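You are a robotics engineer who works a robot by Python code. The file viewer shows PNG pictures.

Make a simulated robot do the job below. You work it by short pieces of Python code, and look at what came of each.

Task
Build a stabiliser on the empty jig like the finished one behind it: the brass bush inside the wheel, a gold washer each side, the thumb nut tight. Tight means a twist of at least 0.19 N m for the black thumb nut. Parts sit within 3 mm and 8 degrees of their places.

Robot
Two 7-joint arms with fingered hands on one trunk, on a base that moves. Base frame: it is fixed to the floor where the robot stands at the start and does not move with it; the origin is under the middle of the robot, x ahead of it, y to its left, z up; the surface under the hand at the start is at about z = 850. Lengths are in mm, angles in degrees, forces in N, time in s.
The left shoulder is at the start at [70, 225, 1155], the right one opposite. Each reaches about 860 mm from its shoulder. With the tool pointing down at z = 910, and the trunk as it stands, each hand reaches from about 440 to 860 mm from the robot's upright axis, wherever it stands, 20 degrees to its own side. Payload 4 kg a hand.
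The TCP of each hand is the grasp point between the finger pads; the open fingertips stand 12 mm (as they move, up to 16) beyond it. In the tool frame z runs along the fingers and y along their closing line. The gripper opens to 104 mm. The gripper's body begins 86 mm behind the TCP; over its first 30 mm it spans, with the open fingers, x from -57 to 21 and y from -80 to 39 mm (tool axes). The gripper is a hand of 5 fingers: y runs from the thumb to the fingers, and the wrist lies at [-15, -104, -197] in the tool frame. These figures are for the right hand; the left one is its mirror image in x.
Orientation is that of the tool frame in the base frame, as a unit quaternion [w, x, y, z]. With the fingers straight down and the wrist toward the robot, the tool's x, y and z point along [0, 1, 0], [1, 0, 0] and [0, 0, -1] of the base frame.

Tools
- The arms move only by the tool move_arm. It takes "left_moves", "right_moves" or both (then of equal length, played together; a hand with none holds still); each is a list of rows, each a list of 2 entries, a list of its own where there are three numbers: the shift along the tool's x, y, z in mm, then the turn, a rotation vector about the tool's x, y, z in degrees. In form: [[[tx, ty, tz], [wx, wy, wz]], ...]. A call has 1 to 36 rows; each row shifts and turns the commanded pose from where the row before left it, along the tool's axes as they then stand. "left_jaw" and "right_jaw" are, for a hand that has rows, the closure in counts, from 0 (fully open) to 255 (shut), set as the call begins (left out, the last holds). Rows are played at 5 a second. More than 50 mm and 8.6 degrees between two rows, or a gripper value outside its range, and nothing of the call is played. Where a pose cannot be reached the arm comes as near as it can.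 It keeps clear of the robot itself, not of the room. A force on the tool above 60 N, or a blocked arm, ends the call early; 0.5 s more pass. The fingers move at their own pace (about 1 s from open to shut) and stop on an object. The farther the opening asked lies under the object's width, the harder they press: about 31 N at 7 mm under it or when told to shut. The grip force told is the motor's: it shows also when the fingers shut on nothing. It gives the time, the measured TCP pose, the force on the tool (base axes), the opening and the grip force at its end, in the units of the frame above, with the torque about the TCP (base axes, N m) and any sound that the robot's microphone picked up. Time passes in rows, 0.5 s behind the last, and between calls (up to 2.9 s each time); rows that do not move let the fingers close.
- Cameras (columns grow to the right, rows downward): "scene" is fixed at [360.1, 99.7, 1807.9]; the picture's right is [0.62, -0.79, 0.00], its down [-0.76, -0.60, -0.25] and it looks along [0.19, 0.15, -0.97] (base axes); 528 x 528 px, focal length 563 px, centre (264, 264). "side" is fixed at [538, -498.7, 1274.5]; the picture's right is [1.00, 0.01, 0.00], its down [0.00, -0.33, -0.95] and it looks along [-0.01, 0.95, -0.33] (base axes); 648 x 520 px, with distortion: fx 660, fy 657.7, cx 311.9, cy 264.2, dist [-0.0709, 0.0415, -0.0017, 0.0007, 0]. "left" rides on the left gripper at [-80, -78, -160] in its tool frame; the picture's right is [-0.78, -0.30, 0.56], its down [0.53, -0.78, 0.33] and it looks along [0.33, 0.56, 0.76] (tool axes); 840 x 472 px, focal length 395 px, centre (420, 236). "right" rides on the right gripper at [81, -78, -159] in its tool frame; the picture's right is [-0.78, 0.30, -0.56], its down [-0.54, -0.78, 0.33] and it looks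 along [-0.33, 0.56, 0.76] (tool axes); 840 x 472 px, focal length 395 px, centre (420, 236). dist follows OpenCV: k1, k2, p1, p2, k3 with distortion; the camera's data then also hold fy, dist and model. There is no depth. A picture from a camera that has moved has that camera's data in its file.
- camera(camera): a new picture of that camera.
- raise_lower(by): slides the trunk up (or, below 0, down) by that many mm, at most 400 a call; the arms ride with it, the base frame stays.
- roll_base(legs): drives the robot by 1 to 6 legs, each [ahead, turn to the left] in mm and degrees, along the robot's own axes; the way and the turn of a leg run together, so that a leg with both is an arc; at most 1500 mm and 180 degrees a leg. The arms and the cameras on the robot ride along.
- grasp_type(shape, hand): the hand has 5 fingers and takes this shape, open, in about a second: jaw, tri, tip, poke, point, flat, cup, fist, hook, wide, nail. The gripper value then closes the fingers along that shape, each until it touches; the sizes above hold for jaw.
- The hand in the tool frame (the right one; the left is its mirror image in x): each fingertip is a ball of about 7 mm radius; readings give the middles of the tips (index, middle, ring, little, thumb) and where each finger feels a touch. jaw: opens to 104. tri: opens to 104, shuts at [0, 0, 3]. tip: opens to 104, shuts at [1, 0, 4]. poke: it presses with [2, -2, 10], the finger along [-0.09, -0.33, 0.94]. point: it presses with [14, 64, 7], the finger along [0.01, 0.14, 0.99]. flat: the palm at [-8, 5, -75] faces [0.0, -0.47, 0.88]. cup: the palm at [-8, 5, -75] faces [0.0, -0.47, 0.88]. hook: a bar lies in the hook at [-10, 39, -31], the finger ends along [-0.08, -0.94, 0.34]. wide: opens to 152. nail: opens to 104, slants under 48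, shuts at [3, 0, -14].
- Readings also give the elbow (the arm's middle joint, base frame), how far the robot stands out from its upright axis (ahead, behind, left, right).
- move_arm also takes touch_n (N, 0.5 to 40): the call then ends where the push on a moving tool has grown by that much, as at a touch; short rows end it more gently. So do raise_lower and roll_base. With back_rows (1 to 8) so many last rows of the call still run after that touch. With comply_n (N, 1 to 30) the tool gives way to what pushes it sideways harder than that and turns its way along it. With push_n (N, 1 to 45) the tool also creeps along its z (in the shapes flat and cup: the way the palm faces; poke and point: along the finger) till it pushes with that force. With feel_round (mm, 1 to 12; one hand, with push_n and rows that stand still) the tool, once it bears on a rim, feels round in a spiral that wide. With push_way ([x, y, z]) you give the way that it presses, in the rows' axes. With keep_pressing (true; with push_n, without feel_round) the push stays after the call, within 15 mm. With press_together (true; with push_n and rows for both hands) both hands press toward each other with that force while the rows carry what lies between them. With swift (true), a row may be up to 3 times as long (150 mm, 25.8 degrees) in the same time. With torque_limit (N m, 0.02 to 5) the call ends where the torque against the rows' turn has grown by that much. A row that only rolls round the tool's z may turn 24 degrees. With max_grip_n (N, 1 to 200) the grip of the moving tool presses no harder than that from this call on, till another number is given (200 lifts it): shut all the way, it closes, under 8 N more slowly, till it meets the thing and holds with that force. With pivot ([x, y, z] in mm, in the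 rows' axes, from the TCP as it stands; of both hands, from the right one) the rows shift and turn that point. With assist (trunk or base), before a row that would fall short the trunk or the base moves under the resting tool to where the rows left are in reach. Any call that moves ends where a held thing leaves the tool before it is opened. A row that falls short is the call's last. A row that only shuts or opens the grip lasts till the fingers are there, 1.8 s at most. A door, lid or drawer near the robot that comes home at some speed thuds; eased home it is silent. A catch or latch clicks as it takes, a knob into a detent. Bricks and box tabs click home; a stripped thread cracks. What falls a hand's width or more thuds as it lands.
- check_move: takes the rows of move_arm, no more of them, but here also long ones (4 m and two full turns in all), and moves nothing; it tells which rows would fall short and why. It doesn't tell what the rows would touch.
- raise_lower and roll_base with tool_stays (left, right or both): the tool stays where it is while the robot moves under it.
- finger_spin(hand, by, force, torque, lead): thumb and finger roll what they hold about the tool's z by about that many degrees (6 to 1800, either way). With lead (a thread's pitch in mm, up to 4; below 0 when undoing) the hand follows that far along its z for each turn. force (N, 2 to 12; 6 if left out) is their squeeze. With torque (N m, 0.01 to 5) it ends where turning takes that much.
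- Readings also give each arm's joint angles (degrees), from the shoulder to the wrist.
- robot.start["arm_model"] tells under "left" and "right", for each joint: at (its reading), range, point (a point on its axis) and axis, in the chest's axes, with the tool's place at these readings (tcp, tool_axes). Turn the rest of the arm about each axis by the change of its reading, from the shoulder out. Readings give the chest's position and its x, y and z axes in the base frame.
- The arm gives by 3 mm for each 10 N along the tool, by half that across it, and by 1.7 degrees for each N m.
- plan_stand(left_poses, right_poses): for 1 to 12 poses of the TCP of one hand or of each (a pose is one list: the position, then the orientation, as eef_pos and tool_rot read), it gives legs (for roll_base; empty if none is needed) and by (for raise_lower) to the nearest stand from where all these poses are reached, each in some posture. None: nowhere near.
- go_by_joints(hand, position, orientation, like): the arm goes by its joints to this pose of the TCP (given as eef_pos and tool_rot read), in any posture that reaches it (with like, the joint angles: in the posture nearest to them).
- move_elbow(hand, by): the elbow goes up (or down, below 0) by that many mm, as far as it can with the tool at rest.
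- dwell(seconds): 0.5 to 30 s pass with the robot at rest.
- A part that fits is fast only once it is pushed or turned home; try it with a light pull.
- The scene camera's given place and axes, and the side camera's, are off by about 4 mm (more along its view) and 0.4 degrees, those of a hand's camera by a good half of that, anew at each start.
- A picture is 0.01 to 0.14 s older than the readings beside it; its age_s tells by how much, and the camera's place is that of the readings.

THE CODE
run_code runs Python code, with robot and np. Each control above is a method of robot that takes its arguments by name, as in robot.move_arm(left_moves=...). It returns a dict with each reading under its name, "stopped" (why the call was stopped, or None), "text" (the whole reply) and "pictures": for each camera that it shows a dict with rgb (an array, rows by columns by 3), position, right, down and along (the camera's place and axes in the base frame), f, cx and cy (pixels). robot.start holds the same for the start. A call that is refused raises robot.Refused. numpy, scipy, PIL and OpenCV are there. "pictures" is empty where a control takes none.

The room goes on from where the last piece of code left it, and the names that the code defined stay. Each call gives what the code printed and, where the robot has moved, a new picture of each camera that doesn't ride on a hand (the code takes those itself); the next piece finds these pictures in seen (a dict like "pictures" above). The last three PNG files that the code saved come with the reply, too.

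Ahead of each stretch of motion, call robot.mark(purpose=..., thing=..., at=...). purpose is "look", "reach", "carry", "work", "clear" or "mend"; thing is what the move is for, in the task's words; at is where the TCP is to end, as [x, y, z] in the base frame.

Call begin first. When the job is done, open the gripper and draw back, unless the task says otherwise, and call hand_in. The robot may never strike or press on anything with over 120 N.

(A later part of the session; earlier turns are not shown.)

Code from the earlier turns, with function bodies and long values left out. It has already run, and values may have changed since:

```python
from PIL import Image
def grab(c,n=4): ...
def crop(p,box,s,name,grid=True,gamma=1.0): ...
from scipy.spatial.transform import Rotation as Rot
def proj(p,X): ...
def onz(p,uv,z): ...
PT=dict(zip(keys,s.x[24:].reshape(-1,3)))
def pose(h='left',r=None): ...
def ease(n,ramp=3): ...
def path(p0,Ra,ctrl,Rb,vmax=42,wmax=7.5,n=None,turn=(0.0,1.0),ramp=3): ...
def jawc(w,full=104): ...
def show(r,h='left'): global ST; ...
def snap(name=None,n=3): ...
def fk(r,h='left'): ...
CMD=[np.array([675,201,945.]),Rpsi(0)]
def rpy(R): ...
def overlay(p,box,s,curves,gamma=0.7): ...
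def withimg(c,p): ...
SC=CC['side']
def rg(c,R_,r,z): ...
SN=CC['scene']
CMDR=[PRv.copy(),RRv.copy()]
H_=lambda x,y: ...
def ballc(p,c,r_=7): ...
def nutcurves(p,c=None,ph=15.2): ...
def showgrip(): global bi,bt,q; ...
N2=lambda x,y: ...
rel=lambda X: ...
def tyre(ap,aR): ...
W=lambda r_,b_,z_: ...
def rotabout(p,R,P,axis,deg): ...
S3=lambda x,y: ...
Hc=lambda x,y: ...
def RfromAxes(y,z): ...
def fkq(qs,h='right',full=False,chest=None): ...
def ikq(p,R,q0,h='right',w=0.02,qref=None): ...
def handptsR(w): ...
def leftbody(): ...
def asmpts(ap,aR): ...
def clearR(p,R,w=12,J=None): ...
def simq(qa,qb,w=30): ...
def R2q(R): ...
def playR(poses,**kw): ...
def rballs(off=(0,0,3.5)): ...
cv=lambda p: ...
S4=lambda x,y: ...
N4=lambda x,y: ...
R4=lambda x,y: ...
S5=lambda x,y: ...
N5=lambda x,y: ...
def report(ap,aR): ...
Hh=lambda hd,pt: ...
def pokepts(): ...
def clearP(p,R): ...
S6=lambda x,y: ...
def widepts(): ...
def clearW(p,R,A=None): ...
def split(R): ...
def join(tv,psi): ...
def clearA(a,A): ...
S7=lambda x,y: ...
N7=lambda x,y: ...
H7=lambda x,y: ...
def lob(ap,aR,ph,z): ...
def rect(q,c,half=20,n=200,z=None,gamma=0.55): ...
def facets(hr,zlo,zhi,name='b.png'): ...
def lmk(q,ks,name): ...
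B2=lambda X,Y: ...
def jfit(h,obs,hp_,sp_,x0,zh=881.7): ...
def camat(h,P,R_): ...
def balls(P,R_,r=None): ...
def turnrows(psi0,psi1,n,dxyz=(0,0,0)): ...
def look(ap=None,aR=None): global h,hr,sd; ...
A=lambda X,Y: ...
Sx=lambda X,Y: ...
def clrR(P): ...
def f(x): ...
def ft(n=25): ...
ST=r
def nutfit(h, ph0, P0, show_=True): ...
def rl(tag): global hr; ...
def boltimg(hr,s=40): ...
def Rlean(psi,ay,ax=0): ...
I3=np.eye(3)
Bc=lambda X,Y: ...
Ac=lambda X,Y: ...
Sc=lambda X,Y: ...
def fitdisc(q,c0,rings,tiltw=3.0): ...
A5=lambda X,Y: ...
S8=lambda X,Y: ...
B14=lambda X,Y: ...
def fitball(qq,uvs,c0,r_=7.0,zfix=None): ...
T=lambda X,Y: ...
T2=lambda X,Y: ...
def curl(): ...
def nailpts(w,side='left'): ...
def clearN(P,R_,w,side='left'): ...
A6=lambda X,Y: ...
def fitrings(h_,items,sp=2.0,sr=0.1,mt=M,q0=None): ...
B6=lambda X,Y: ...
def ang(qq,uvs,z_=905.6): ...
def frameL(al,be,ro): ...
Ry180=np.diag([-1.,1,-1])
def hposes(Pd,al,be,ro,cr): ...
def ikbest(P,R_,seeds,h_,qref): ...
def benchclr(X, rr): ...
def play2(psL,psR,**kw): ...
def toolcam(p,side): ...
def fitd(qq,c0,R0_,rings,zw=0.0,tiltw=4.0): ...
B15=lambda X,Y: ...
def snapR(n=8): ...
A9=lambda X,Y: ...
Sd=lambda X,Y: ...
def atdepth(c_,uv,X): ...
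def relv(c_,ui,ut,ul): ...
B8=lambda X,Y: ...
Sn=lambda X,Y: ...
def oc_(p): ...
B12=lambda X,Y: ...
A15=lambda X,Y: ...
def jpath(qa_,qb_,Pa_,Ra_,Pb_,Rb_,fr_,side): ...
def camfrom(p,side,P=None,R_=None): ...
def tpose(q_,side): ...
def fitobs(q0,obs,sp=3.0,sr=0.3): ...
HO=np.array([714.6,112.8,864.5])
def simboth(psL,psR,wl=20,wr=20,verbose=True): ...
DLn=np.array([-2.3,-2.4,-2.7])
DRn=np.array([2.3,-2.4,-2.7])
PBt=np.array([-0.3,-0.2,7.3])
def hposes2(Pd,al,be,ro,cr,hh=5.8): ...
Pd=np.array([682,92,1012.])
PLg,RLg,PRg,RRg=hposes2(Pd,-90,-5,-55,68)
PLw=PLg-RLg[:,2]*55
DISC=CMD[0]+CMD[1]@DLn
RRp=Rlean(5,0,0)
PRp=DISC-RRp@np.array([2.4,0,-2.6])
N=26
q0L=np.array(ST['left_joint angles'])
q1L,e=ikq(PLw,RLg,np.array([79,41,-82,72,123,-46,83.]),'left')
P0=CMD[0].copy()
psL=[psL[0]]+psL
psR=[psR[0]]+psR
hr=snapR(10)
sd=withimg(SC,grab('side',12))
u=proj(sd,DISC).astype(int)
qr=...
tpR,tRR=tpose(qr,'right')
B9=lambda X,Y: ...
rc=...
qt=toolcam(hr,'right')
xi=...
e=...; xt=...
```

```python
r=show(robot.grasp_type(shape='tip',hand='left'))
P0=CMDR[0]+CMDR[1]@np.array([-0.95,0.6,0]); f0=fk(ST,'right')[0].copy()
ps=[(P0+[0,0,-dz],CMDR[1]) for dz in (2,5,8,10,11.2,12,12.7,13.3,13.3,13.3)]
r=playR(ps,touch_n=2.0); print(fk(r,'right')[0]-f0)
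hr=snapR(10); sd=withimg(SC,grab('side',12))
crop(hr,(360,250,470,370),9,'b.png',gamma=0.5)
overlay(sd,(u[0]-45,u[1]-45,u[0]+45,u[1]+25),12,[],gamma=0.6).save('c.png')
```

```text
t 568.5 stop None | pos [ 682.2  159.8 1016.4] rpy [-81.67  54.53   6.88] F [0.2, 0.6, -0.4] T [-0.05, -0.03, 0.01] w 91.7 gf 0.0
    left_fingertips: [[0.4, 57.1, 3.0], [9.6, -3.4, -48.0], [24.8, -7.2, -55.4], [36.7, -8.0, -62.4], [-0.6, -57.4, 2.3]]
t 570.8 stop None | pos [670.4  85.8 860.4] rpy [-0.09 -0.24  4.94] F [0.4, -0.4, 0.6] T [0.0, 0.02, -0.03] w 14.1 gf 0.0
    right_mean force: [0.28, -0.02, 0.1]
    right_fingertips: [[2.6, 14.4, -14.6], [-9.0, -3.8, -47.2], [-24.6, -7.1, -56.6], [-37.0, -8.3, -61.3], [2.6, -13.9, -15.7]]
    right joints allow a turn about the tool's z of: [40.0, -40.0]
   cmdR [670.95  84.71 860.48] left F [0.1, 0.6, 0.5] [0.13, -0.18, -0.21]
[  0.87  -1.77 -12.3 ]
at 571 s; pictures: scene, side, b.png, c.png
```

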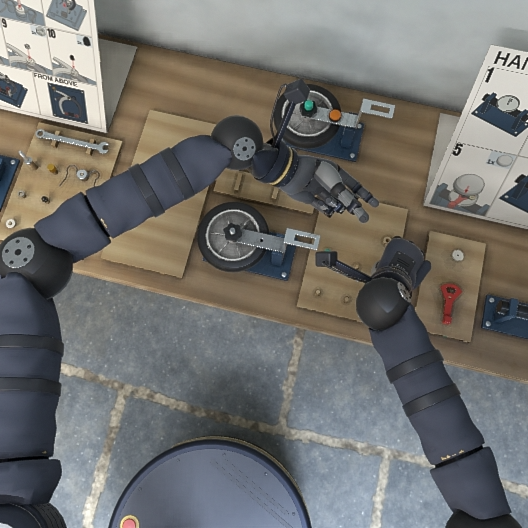

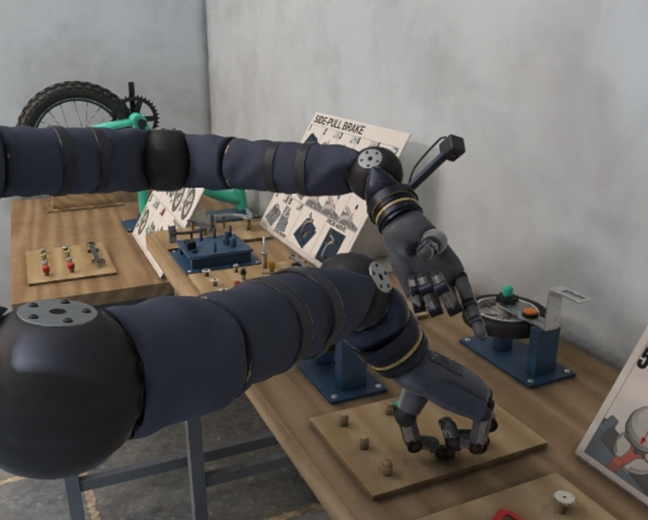

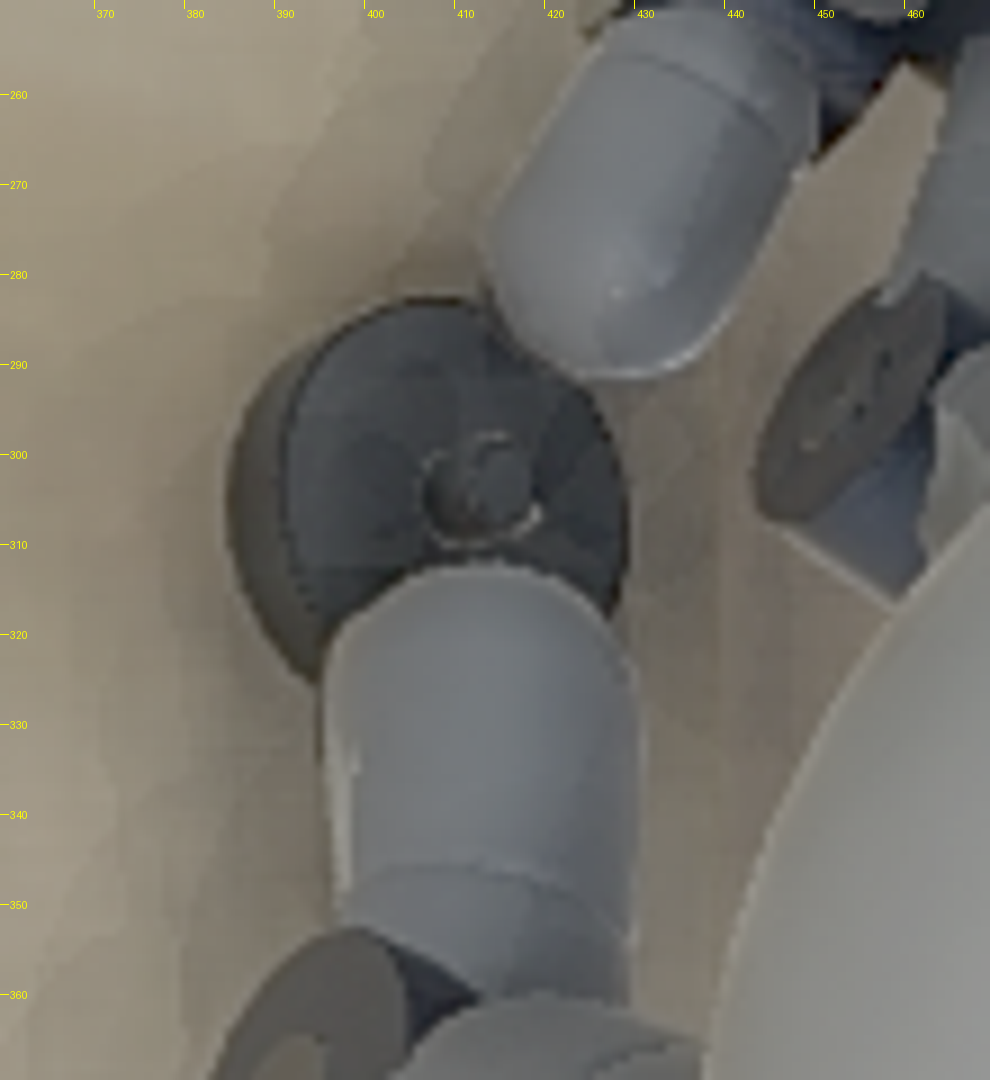

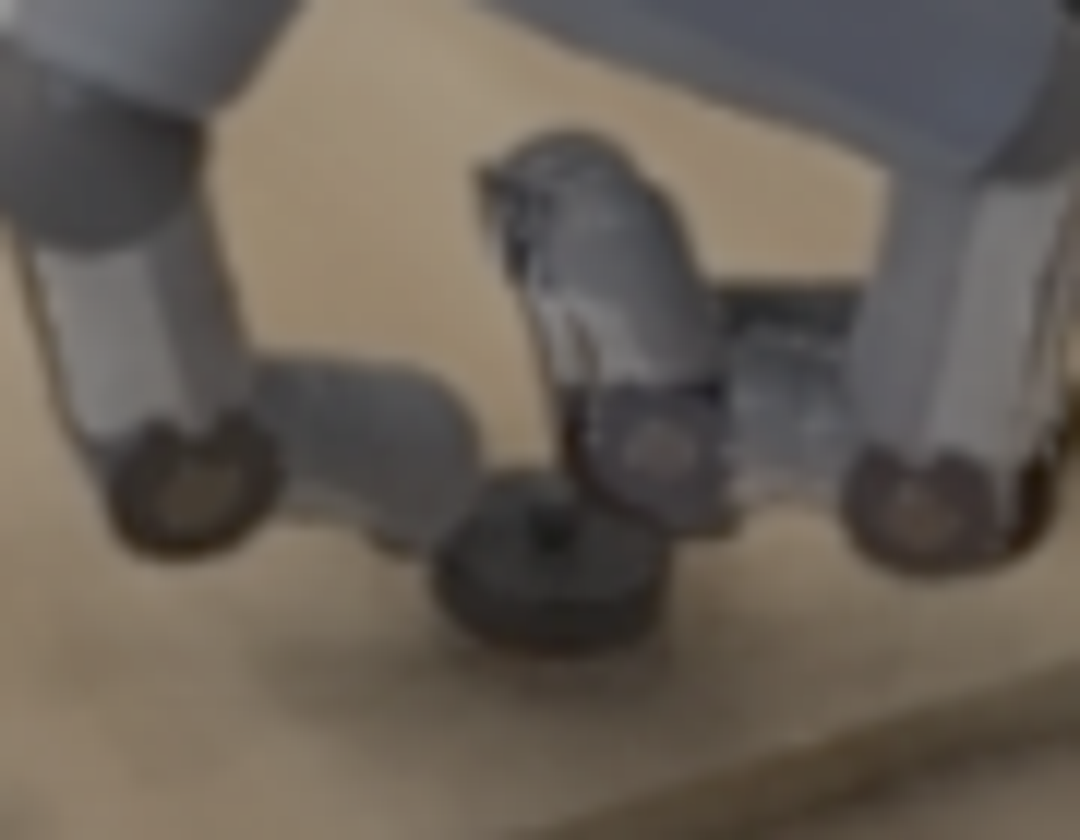

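```python
qt=toolcam(hr,'right')
print([np.round(onz(qt,B9(455,482),z_),1) for z_ in (-3,-2,-1)])
P0=CMDR[0]+CMDR[1]@np.array([0.6,0,0]); f0=fk(ST,'right')[0].copy()
ps=[(P0+[0,0,-dz],CMDR[1]) for dz in (0.6,1.2,1.8,2.4,2.4,2.4)]
r=playR(ps,touch_n=1.5); print(fk(r,'right')[0]-f0)
hr=snapR(10); crop(hr,(360,250,470,370),9,'b.png',gamma=0.5)
```

```text
[array([ 4.5,  0.3, -3. ]), array([ 4. ,  0.8, -2. ]), array([ 3.5,  1.3, -1. ])]
t 572.4 stop stopped in row 5 (right hand): the force on the tool changed by as much as was asked; the commanded pose now lies on the row's line, as far along as the tool got | pos [670.8  86.4 858.7] rpy [-0.1  -0.4   4.94] F [-0.2, -0.7, 1.5] T [0.0, -0.01, -0.01] w 13.2 gf 0.2
    right_fingertips: [[2.6, 14.4, -14.6], [-9.0, -3.8, -47.2], [-24.6, -7.1, -56.6], [-37.0, -8.3, -61.3], [1.9, -13.8, -14.8]]
    right_touch: [[6.9, 9.5, -6.4], -, -, -, [-1.0, -9.1, -6.8]]
    right joints allow a turn about the tool's z of: [40.0, -40.0]
    stopped in row 5 (right hand): the force on the tool changed by as much as was asked; the commanded pose now lies on the row's line, as far along as the tool got
   cmdR [670.9   85.31 858.08] left F [1.2, -0.5, 0.8] None
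[ 0.62  0.46 -1.33]
at 573 s; pictures: scene, side, b.png
```

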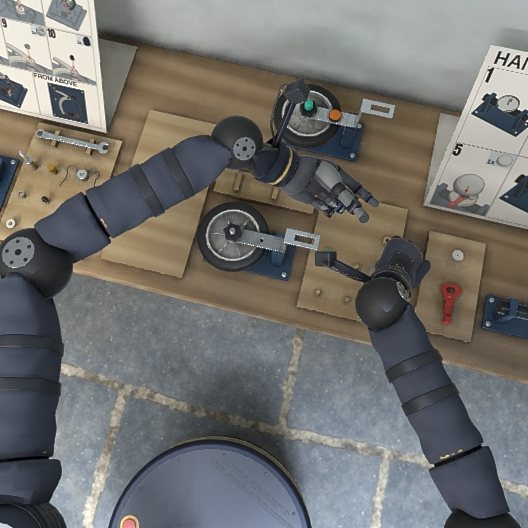

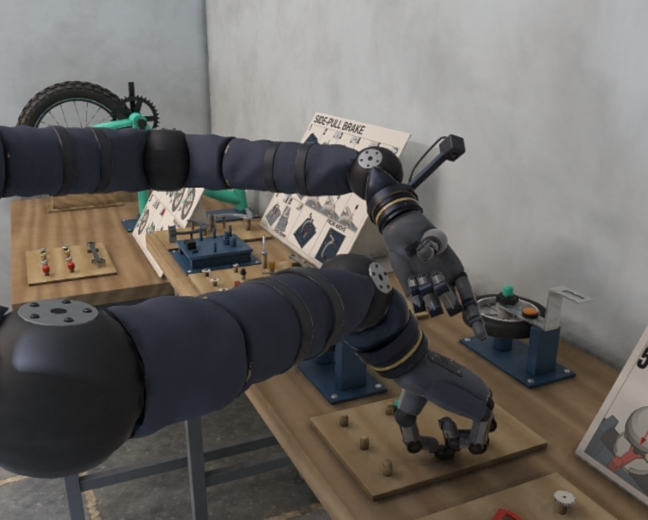

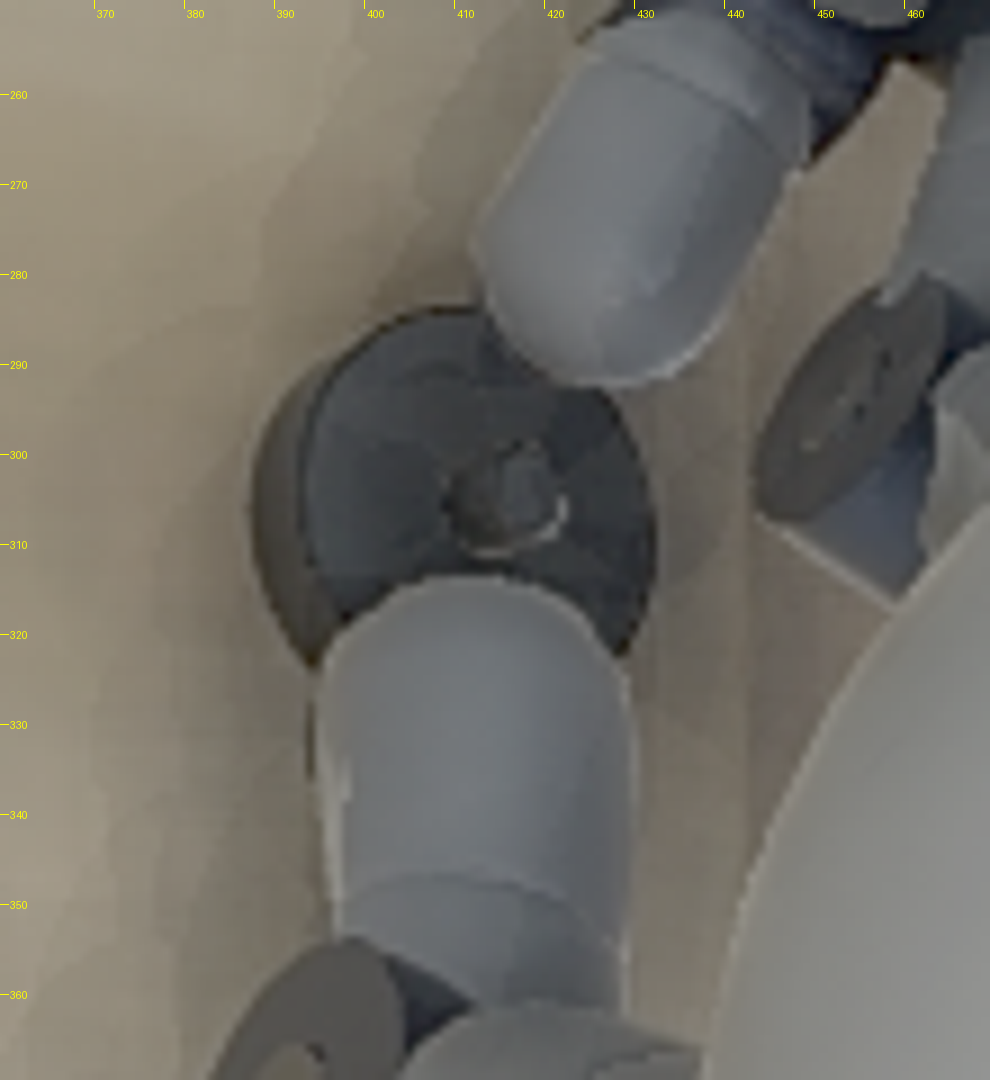

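```python
CMDR[0]=CMDR[0]+np.array([0,0,0.2])
r=playR([(CMDR[0],CMDR[1])]*6,right_jaw=255,max_grip_n=4.5)
hr=snapR(10); sd=withimg(SC,grab('side',12))
crop(hr,(360,250,470,370),9,'b.png',gamma=0.5)
overlay(sd,(u[0]-45,u[1]-45,u[0]+45,u[1]+25),12,[],gamma=0.6).save('c.png')
print(r['right_joint angles'])
```

```text
t 574.3 stop None | pos [670.7  86.6 858.8] rpy [-0.18 -0.32  4.94] F [-0.3, 0.3, 2.1] T [0.01, 0.01, 0.0] w 1.2 gf 4.6
    right_mean force: [0.42, -0.04, 2.2]
    right_fingertips: [[3.7, 4.9, -13.3], [-8.6, -3.0, -55.2], [-25.5, -5.8, -62.2], [-36.3, -7.7, -67.6], [2.2, -9.6, -16.4]]
    right_touch: [[3.0, 0.9, -9.2], -, -, -, [1.8, -5.5, -9.4]]
    right joints allow a turn about the tool's z of: [40.0, -40.0]
   cmdR [670.9   85.31 858.28] left F [-0.6, 0.0, -0.2] [-0.05, 0.01, 0.24]
[81.9, -1.9, -94.3, 57.4, -128.6, 63.2, -114.5]
at 574 s; pictures: scene, side, b.png, c.png
```

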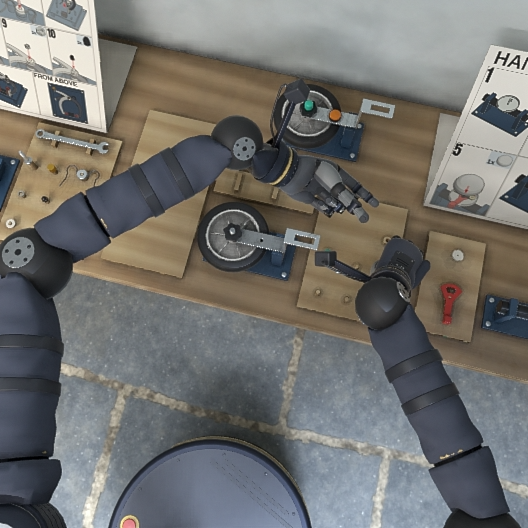

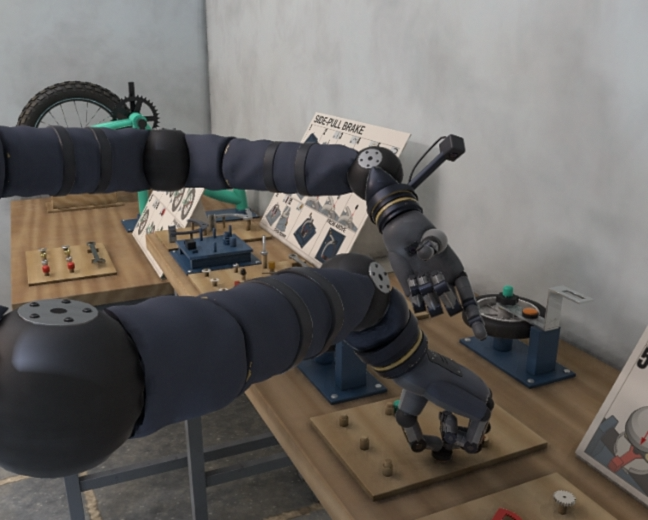

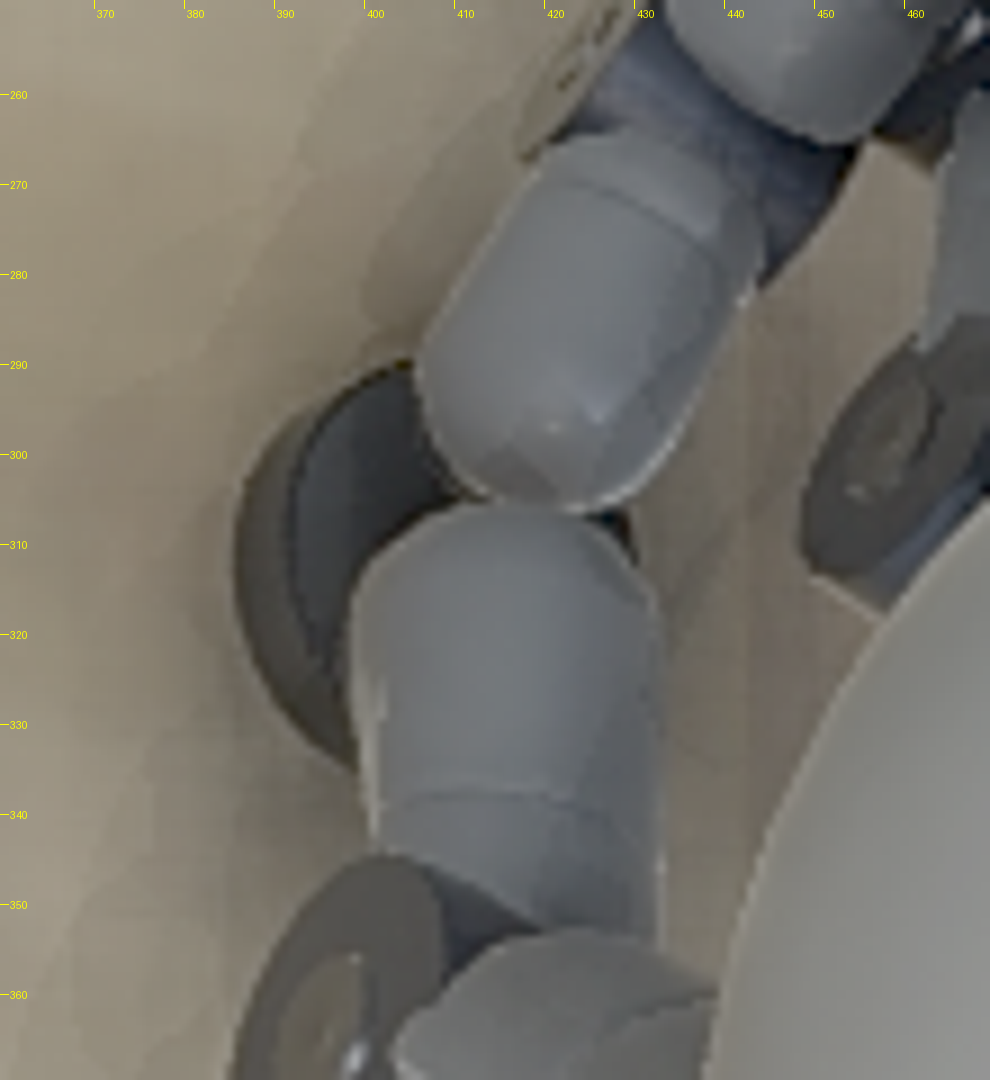

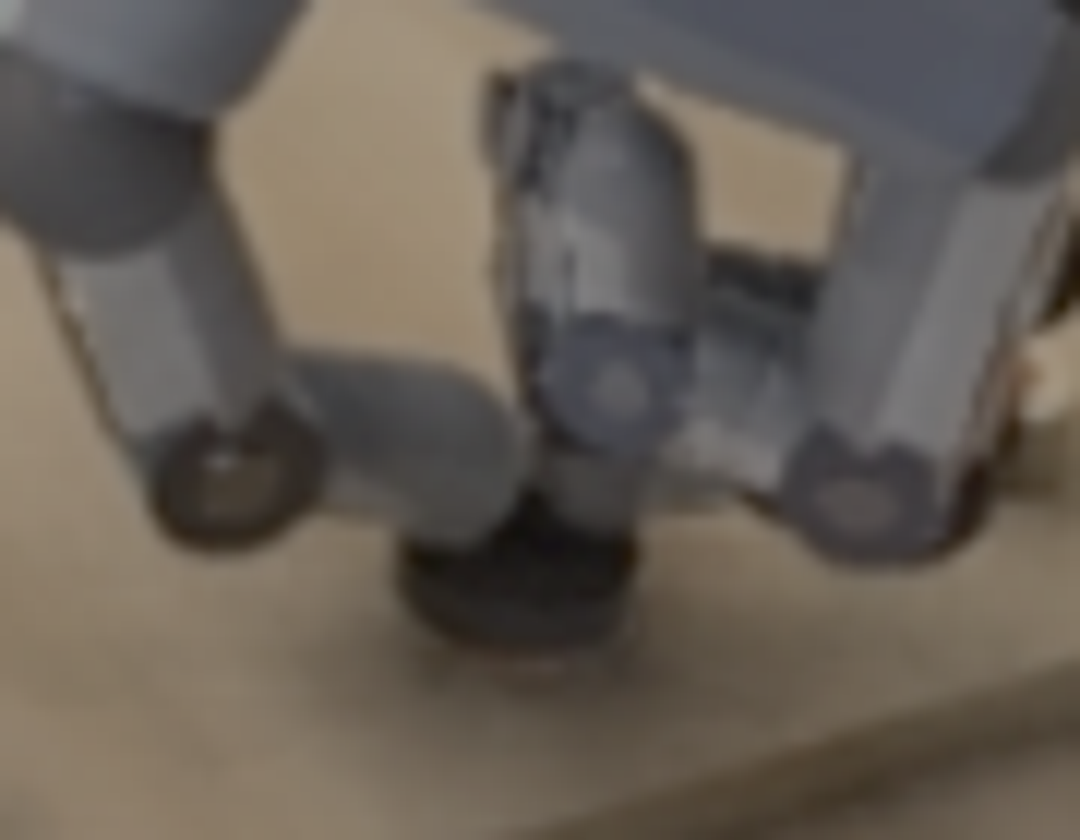

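```python
CMDR[0]=np.array([671.5,86.0,859.3])
q0R=np.array(ST['right_joint angles']); q1R,e=ikq(PRg,RRg,np.array([72,24,-96,69,-112,-25,-80.]),'right'); print(q1R,e)
P0=CMDR[0].copy(); up=[(P0+[0,0,dz],CMDR[1]) for dz in (2.5,7,14)]
qu,e=ikq(up[-1][0],CMDR[1],q0R,'right')
N=22; fr_=ease(N,3.5)
jp=jpath(qu,q1R,up[-1][0],CMDR[1],PRg,RRg,fr_,'right')
pp_=path(up[-1][0],CMDR[1],[P0+[0,-2,55],PRg+[-2,-12,-55],PRg],RRg,n=N,ramp=3.5)
psR=up+[(a_[0],b_[1]) for a_,b_ in zip(pp_,jp)]
PLn=PLg-RLg[:,2]*24
psL=[(CMD[0],CMD[1])]*(len(psR)-7)+path(CMD[0],CMD[1],[PLn],RLg,n=7,ramp=2.5)
simboth(psL,psR,34,0)
```

```text
[  71.17   17.62  -93.18   63.46 -113.2   -28.    -86.91] 0.0016982457123236123
[ 682.  160. 1018.] [672.  86. 862.] jig 34.9 33.4 bench 88 -5 hands 49 ik 0.0
[ 682.  160. 1018.] [672.  86. 866.] jig 34.9 37.5 bench 88 -1 hands 48 ik 0.0
[ 682.  160. 1018.] [672.  86. 873.] jig 34.9 44.0 bench 88 6 hands 47 ik 0.0
[ 682.  160. 1018.] [672.  86. 875.] jig 34.9 47.1 bench 88 8 hands 48 ik 0.0
[ 682.  160. 1018.] [672.  86. 878.] jig 34.9 55.3 bench 88 11 hands 52 ik 0.0
[ 682.  160. 1018.] [672.  86. 883.] jig 34.9 68.8 bench 88 16 hands 59 ik 0.0
[ 682.  160. 1018.] [672.  85. 891.] jig 34.9 86.8 bench 88 24 hands 71 ik 0.0
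[ 682.  160. 1018.] [673.  85. 898.] jig 34.9 104.3 bench 88 31 hands 79 ik 0.0
[ 682.  160. 1018.] [673.  85. 906.] jig 34.9 120.0 bench 88 38 hands 87 ik 0.0
[ 682.  160. 1018.] [674.  85. 913.] jig 34.9 125.7 bench 88 45 hands 94 ik 0.0
[ 682.  160. 1018.] [675.  85. 920.] jig 34.9 127.4 bench 88 52 hands 95 ik 0.0
[ 682.  160. 1018.] [676.  85. 928.] jig 34.9 127.8 bench 88 59 hands 95 ik 0.0
[ 682.  160. 1018.] [677.  85. 935.] jig 34.9 127.1 bench 88 61 hands 93 ik 0.0
[ 682.  160. 1018.] [678.  85. 942.] jig 34.9 126.5 bench 88 63 hands 92 ik 0.0
[ 682.  160. 1018.] [679.  86. 950.] jig 34.9 126.1 bench 88 65 hands 89 ik 0.0
[ 682.  160. 1018.] [680.  87. 957.] jig 34.9 125.9 bench 88 67 hands 87 ik 0.0
[ 682.  160. 1018.] [681.  87. 964.] jig 34.9 125.9 bench 88 69 hands 84 ik 0.0
[ 682.  160. 1018.] [682.  88. 971.] jig 34.9 125.9 bench 88 68 hands 82 ik 0.0
[ 682.  158. 1017.] [683.  89. 979.] jig 34.4 125.9 bench 87 66 hands 79 ik 0.0
[ 682.  154. 1017.] [683.  90. 986.] jig 33.6 126.0 bench 87 64 hands 73 ik 0.0
[ 682.  148. 1017.] [684.  91. 993.] jig 33.2 126.1 bench 86 62 hands 65 ik 0.0
[ 682.  141. 1016.] [ 684.   93. 1001.] jig 31.2 126.3 bench 86 61 hands 58 ik 0.3
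[ 682.  135. 1015.] [ 685.   94. 1006.] jig 28.7 126.6 bench 85 59 hands 51 ik 3.8
[ 682.  131. 1015.] [ 685.   95. 1009.] jig 27.0 126.7 bench 85 58 hands 46 ik 6.1
[ 682.  129. 1015.] [ 685.   95. 1011.] jig 26.4 126.8 bench 85 57 hands 44 ik 6.9
[ 82.  43. -83.  69. 127. -50.  80.] [  38.   -5.  -17.   67.  -90.   34. -172.]
max row 7.4 5.1
every row is in reach
at 574 s; pictures: scene, side
```

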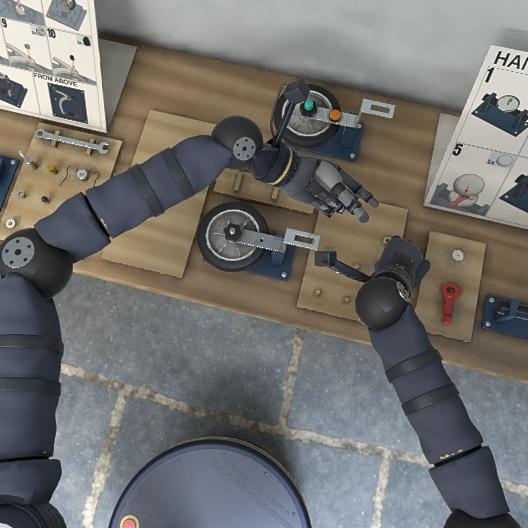

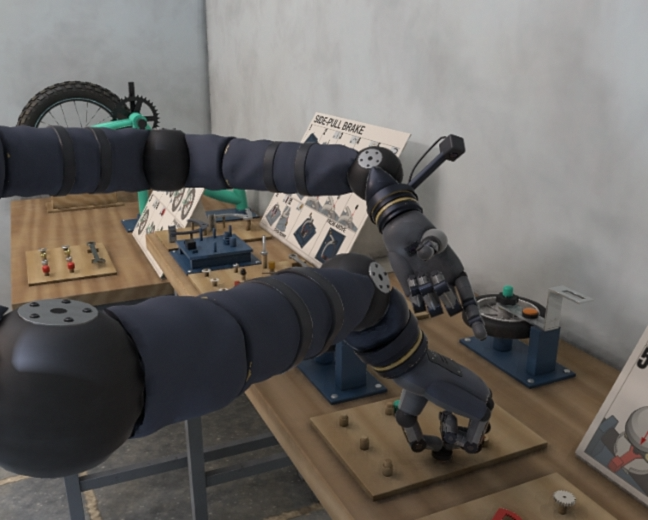

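```python
psR=up+[(p_+np.array([0,-0.6*(p_[1]-(86+9*t)),10*np.sin(np.pi*t**0.6)]),R_n) for (p_,R_n),t in zip(jp,fr_)]
simboth(psL,psR,34,0)
```

```text
[ 682.  160. 1018.] [672.  86. 862.] jig 34.9 33.4 bench 88 -5 hands 49 ik 0.0
[ 682.  160. 1018.] [672.  86. 866.] jig 34.9 37.5 bench 88 -1 hands 48 ik 0.0
[ 682.  160. 1018.] [672.  86. 873.] jig 34.9 44.0 bench 88 6 hands 47 ik 0.0
[ 682.  160. 1018.] [672.  87. 875.] jig 34.9 46.8 bench 88 8 hands 47 ik 0.0
[ 682.  160. 1018.] [674.  89. 876.] jig 34.9 51.7 bench 88 9 hands 49 ik 0.0
[ 682.  160. 1018.] [677.  92. 877.] jig 34.9 59.2 bench 88 10 hands 51 ik 0.0
[ 682.  160. 1018.] [680.  96. 878.] jig 34.9 69.5 bench 88 11 hands 57 ik 0.0
[ 682.  160. 1018.] [683.  99. 880.] jig 34.9 80.3 bench 88 13 hands 64 ik 0.0
[ 682.  160. 1018.] [685. 103. 883.] jig 34.9 91.8 bench 88 16 hands 72 ik 0.0
[ 682.  160. 1018.] [687. 106. 887.] jig 34.9 103.6 bench 88 20 hands 79 ik 0.0
[ 682.  160. 1018.] [689. 108. 892.] jig 34.9 112.8 bench 88 24 hands 83 ik 0.0
[ 682.  160. 1018.] [690. 111. 899.] jig 34.9 117.8 bench 88 30 hands 88 ik 0.0
[ 682.  160. 1018.] [691. 112. 906.] jig 34.9 119.2 bench 88 32 hands 88 ik 0.0
[ 682.  160. 1018.] [692. 114. 913.] jig 34.9 117.8 bench 88 34 hands 85 ik 0.0
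[ 682.  160. 1018.] [693. 114. 922.] jig 34.9 116.7 bench 88 38 hands 81 ik 0.0
[ 682.  160. 1018.] [693. 114. 931.] jig 34.9 115.3 bench 88 42 hands 76 ik 0.0
[ 682.  160. 1018.] [693. 114. 941.] jig 34.9 113.8 bench 88 47 hands 71 ik 0.0
[ 682.  160. 1018.] [693. 112. 952.] jig 34.9 113.1 bench 88 48 hands 67 ik 0.0
[ 682.  158. 1017.] [692. 110. 962.] jig 34.4 113.5 bench 87 49 hands 63 ik 0.0
[ 682.  154. 1017.] [691. 108. 973.] jig 33.6 114.9 bench 87 51 hands 58 ik 0.0
[ 682.  148. 1017.] [690. 105. 985.] jig 33.2 117.2 bench 86 53 hands 52 ik 0.0
[ 682.  141. 1016.] [688. 101. 996.] jig 31.2 120.5 bench 86 56 hands 49 ik 1.9
[ 682.  135. 1015.] [ 686.   98. 1004.] jig 28.7 123.6 bench 85 57 hands 46 ik 4.6
[ 682.  131. 1015.] [ 685.   96. 1009.] jig 27.0 125.8 bench 85 57 hands 45 ik 6.3
[ 682.  129. 1015.] [ 685.   95. 1011.] jig 26.4 126.7 bench 85 57 hands 44 ik 6.9
[ 82.  43. -83.  69. 127. -50.  80.] [  38.   -5.  -17.   67.  -90.   34. -172.]
max row 11.8 5.1
every row is in reach
at 574 s; pictures: scene, side
```

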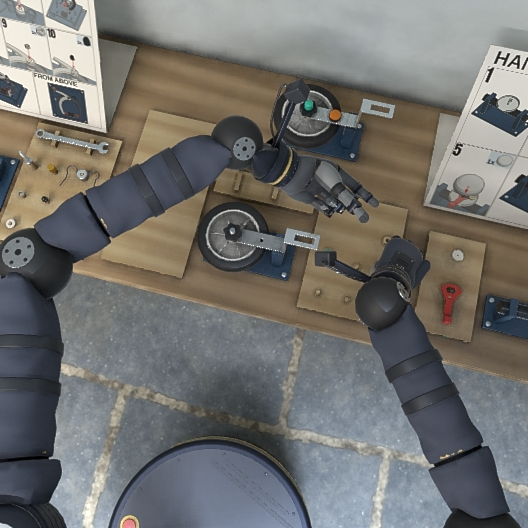

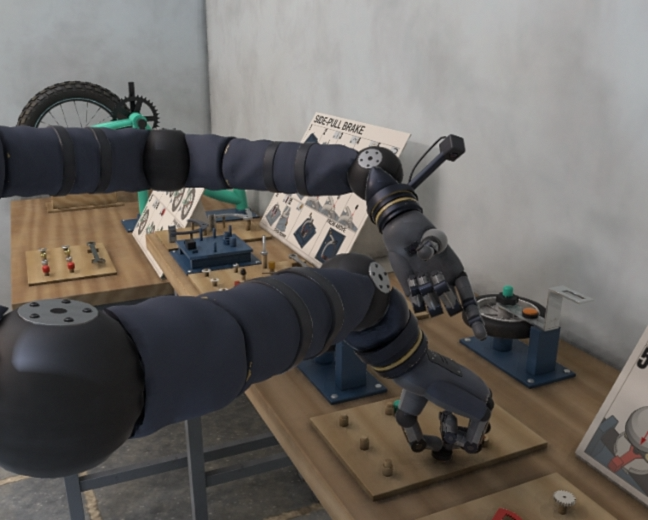

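```python
psR=up+[(a_[0],b_[1]) for a_,b_ in zip(pp_,jp)]
robot.mark(purpose='mend',thing='orange reflector',at=[float(v) for v in PRg])
r=play2(psL,psR,left_jaw=jawc(36),max_grip_n=4.5)
print(r['right_joint angles'],r['right_elbow'])
h=snap(n=8); hr=snapR(10); sd=withimg(SC,grab('side',12)); sc=withimg(SN,grab('scene',16))
crop(h,(380,250,500,380),8,'a.png',gamma=0.5)
crop(hr,(330,240,470,380),7,'b.png',gamma=0.6)
us=proj(sc,Pd).astype(int); ud=proj(sd,Pd).astype(int); print(us,ud)
S=Image.new('RGB',(1800,900)); S.paste(crop(sd,(435,292,495,352),15,'c.png',gamma=0.6),(0,0)); S.paste(crop(sc,(365,200,425,260),15,'c.png',gamma=0.6),(900,0)); S.save('c.png')
```

```text
t 580.0 stop None | pos [ 682.9  127.6 1015.6] rpy [-81.67  54.53   6.88] F [0.7, -0.5, -0.7] T [0.01, 0.03, 0.0] w 37.4 gf 0.0
    left_fingertips: [[-0.5, 25.1, 3.7], [8.9, -4.2, -47.2], [24.8, -7.2, -55.4], [36.8, -9.0, -62.0], [0.0, -26.7, 2.5]]
    left joints allow a turn about the tool's z of: [120.0, -50.0]
    right joints allow a turn about the tool's z of: [40.0, -40.0]
t 580.0 stop None | pos [ 682.7   94.3 1012.4] rpy [ 94.95 -13.45  -1.33] F [0.4, 0.7, -0.8] T [-0.01, 0.0, -0.01] w 0.0 gf 2.7
    right_fingertips: [[3.7, 4.9, -13.3], [-9.5, -3.9, -54.1], [-25.2, -6.2, -61.4], [-38.0, -7.2, -67.9], [3.0, -10.0, -14.6]]
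    right_touch: [[1.9, 0.1, -8.3], -, -, -, [2.7, -5.2, -9.0]]
    left joints allow a turn about the tool's z of: [120.0, -50.0]
    right joints allow a turn about the tool's z of: [40.0, -40.0]
[74.0, 17.8, -98.6, 64.4, -106.1, -30.7, -90.6] [377.1, -305.8, 1054.9]
[406 236] [466 321]
at 580 s; pictures: scene, side, a.png, b.png, c.png
```

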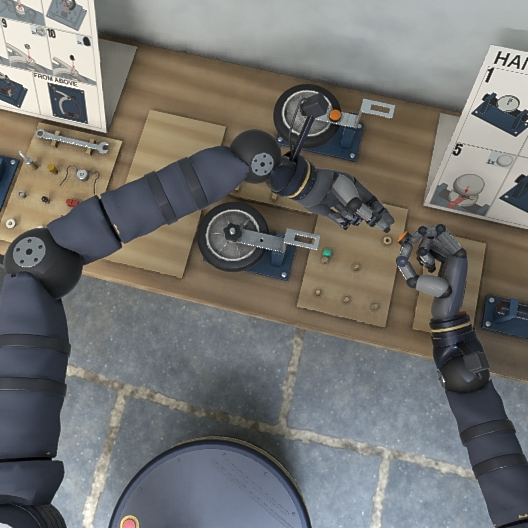

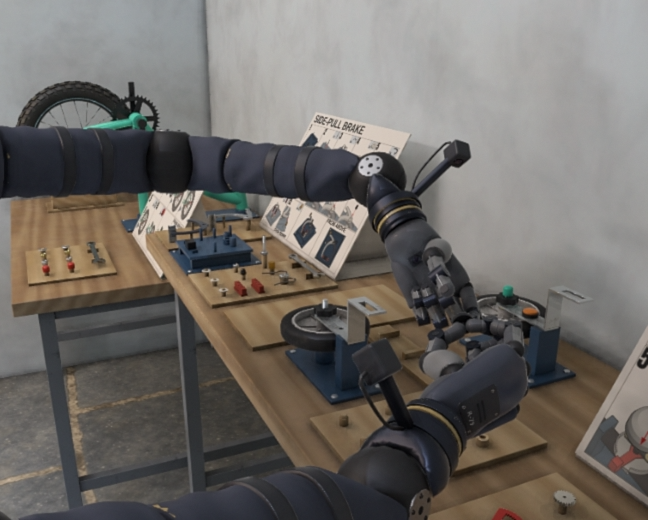

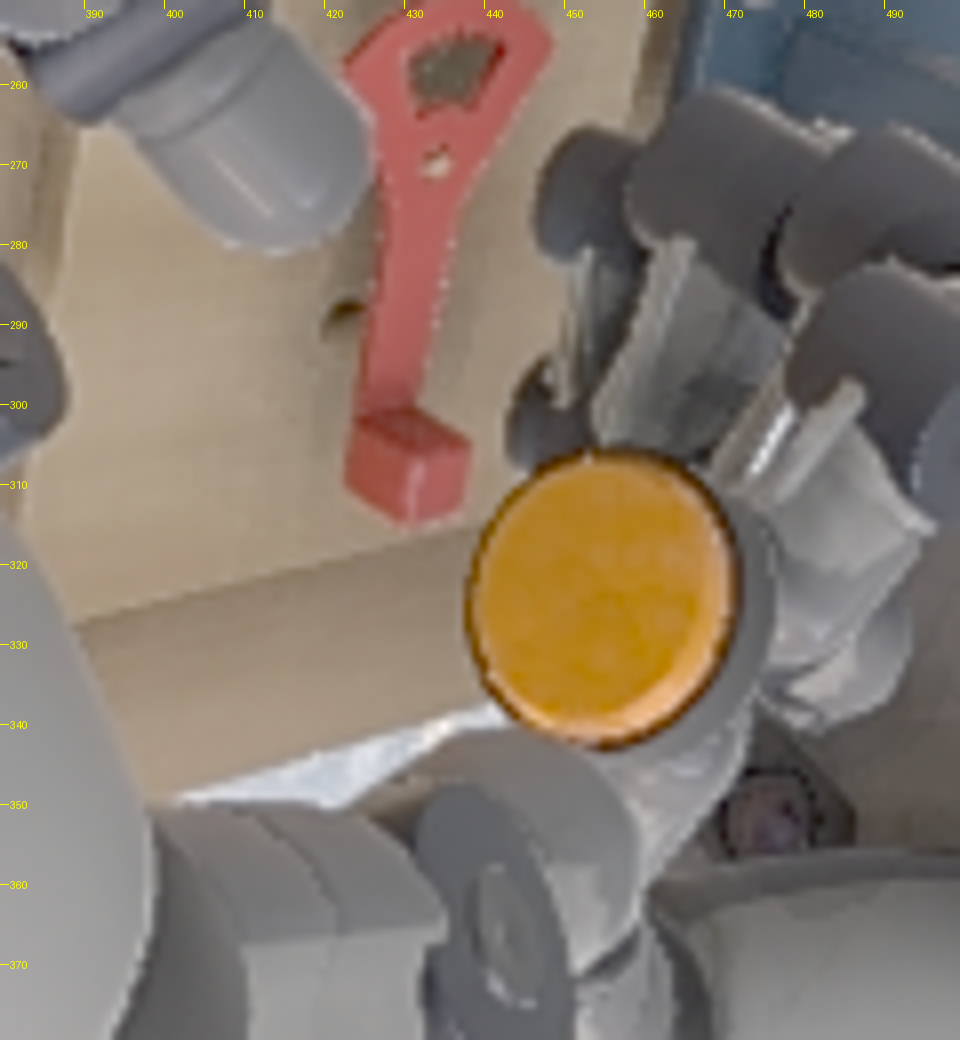

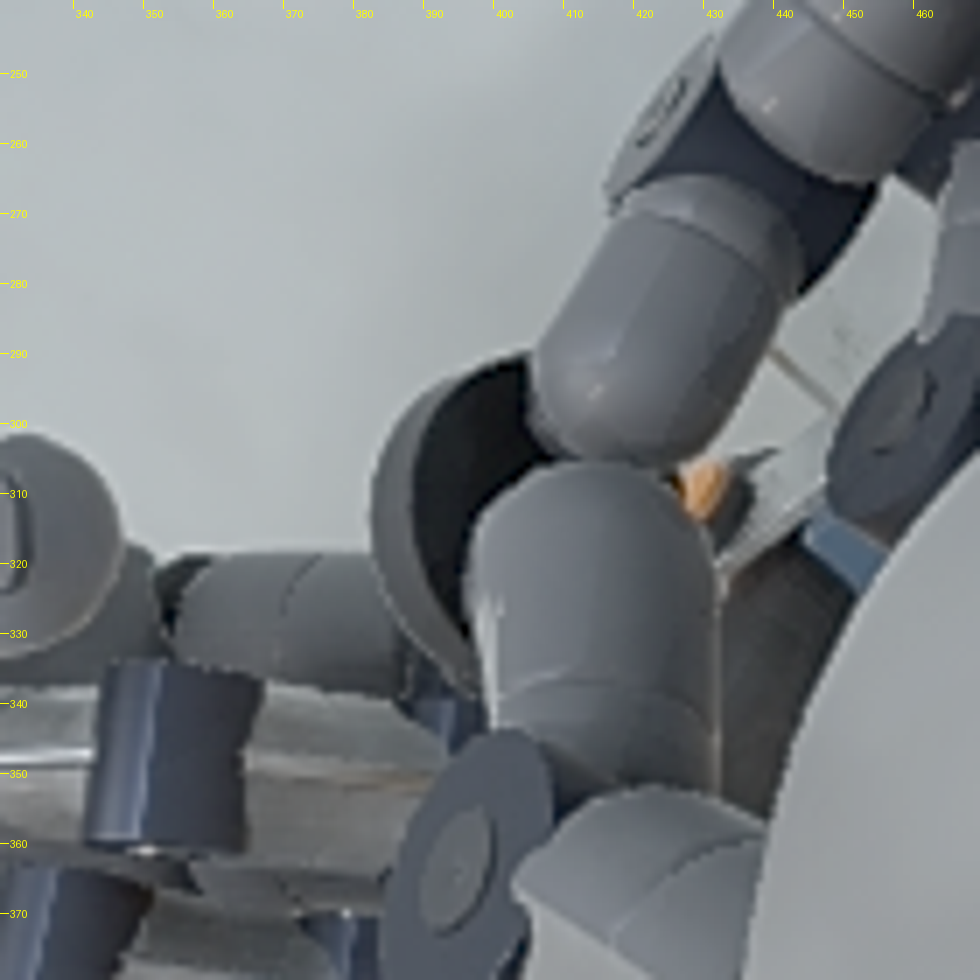

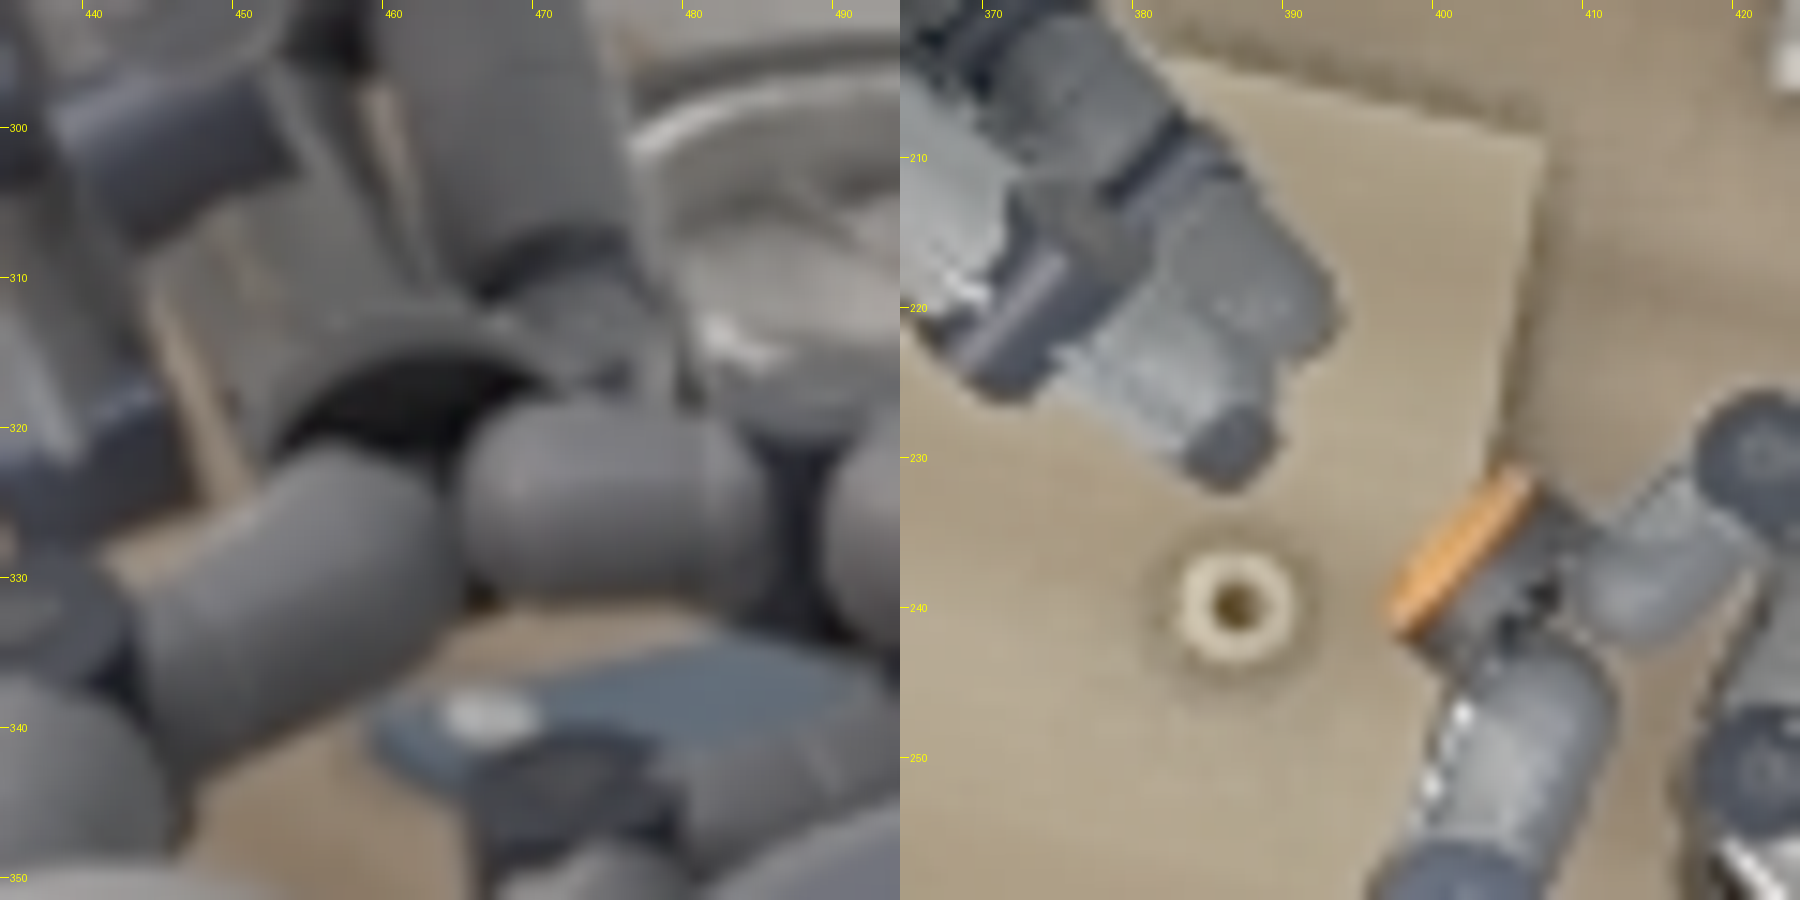

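```python
A8=lambda X,Y: np.array([380+X/8-.5,250+Y/8-.5]); B7=lambda X,Y: np.array([330+X/7-.5,240+Y/7-.5]); Sn=lambda X,Y: np.array([365+(X-900)/15-.5,200+Y/15-.5])
ql=toolcam(h,'left'); qt=toolcam(hr,'right'); pL,RL_=pose('left'); pR,RR_=pose('right')
xi,e=fitball(ql,[A8(*p_) for p_ in [(205,225),(245,250),(290,254),(340,228),(370,175),(365,115)]],np.array([-0.5,25.6,7.4])); print('index',xi,e)
xt,e=fitball(ql,[A8(*p_) for p_ in [(430,750),(490,727),(560,735),(615,780),(640,850),(625,925)]],np.array([0,-26.2,6.4]),8); print('thumb',xt,e)
front=[A8(*p_) for p_ in [(620,446),(550,462),(495,512),(466,590),(475,670),(520,730),(590,752),(665,728),(722,665),(744,585),(728,510),(685,462)]]
back=[A8(*p_) for p_ in [(765,530),(778,600),(760,680),(715,740),(660,765)]]
dc,dR_=fitd(ql,np.array([0,0,31.]),I3,[(10.75,0,front),(10.75,5.9,back)])
mid=(xi[:3]+xt[:3])/2; d0=dc-ql['position']; d0/=np.linalg.norm(d0)
dr,dRr=fitd(qt,np.array([3,-3,-2.5]),I3,[(10.75,0,[B7(*p_) for p_ in [(525,352),(470,372),(430,415),(412,480),(420,560),(448,625)]]),(10.75,5.9,[B7(*p_) for p_ in [(420,395),(383,450),(370,520),(385,590),(420,650),(465,690)]])],zw=1.5)
print('by readings',RL_.T@(pR+RR_@(dr+[0,0,5.9])-pL),'normal in left',-RL_.T@RR_@dRr[:,2])
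bw=[pL+RL_@xi[:3],pL+RL_@xt[:3]]
overlay(sc,(365,200,425,260),15,[(ballc(sc,bw[0]),'yellow'),(ballc(sc,bw[1],8),'yellow'),(rg(pL+RL_@dc,RL_,10.75,0),'cyan'),(rg(pL+RL_@dc,RL_,10.75,5.9),'blue'),(rg(pL+RL_@dc,RL_,9.8,-2.3),'red')],gamma=0.6).save('c.png')
print('rel mid',dc-mid)
```

```text
index [-0.29 25.38  7.4   6.67] 0.09993457391489215
thumb [ -0.24 -24.84   6.4    7.6 ] 0.12019838710722368
[ 0.53 -2.07 34.4   3.23  4.04] [ 0.   0.8  1.   1.8  0.2 -0.5 -0.   0.1 -0.2 -0.2  0.2  0.2 -0.2 -0.5 -0.2 -1.7  0.7  0.7 -0.7  0.4]
[ 4.04 -4.83 -3.6  -1.52 -0.09] [-1.7 -0.4 -0.  -1.4 -0.9 -1.1  0.6  0.3 -3.3 -0.7  1.5  1.6  1.4 -1.7 -7.2]
by readings [ 3.41 -5.36 31.12] normal in left [ 0.03 -0.01  1.  ]
rel mid [ 0.79 -2.34 27.5 ]
at 580 s; pictures: c.png
```

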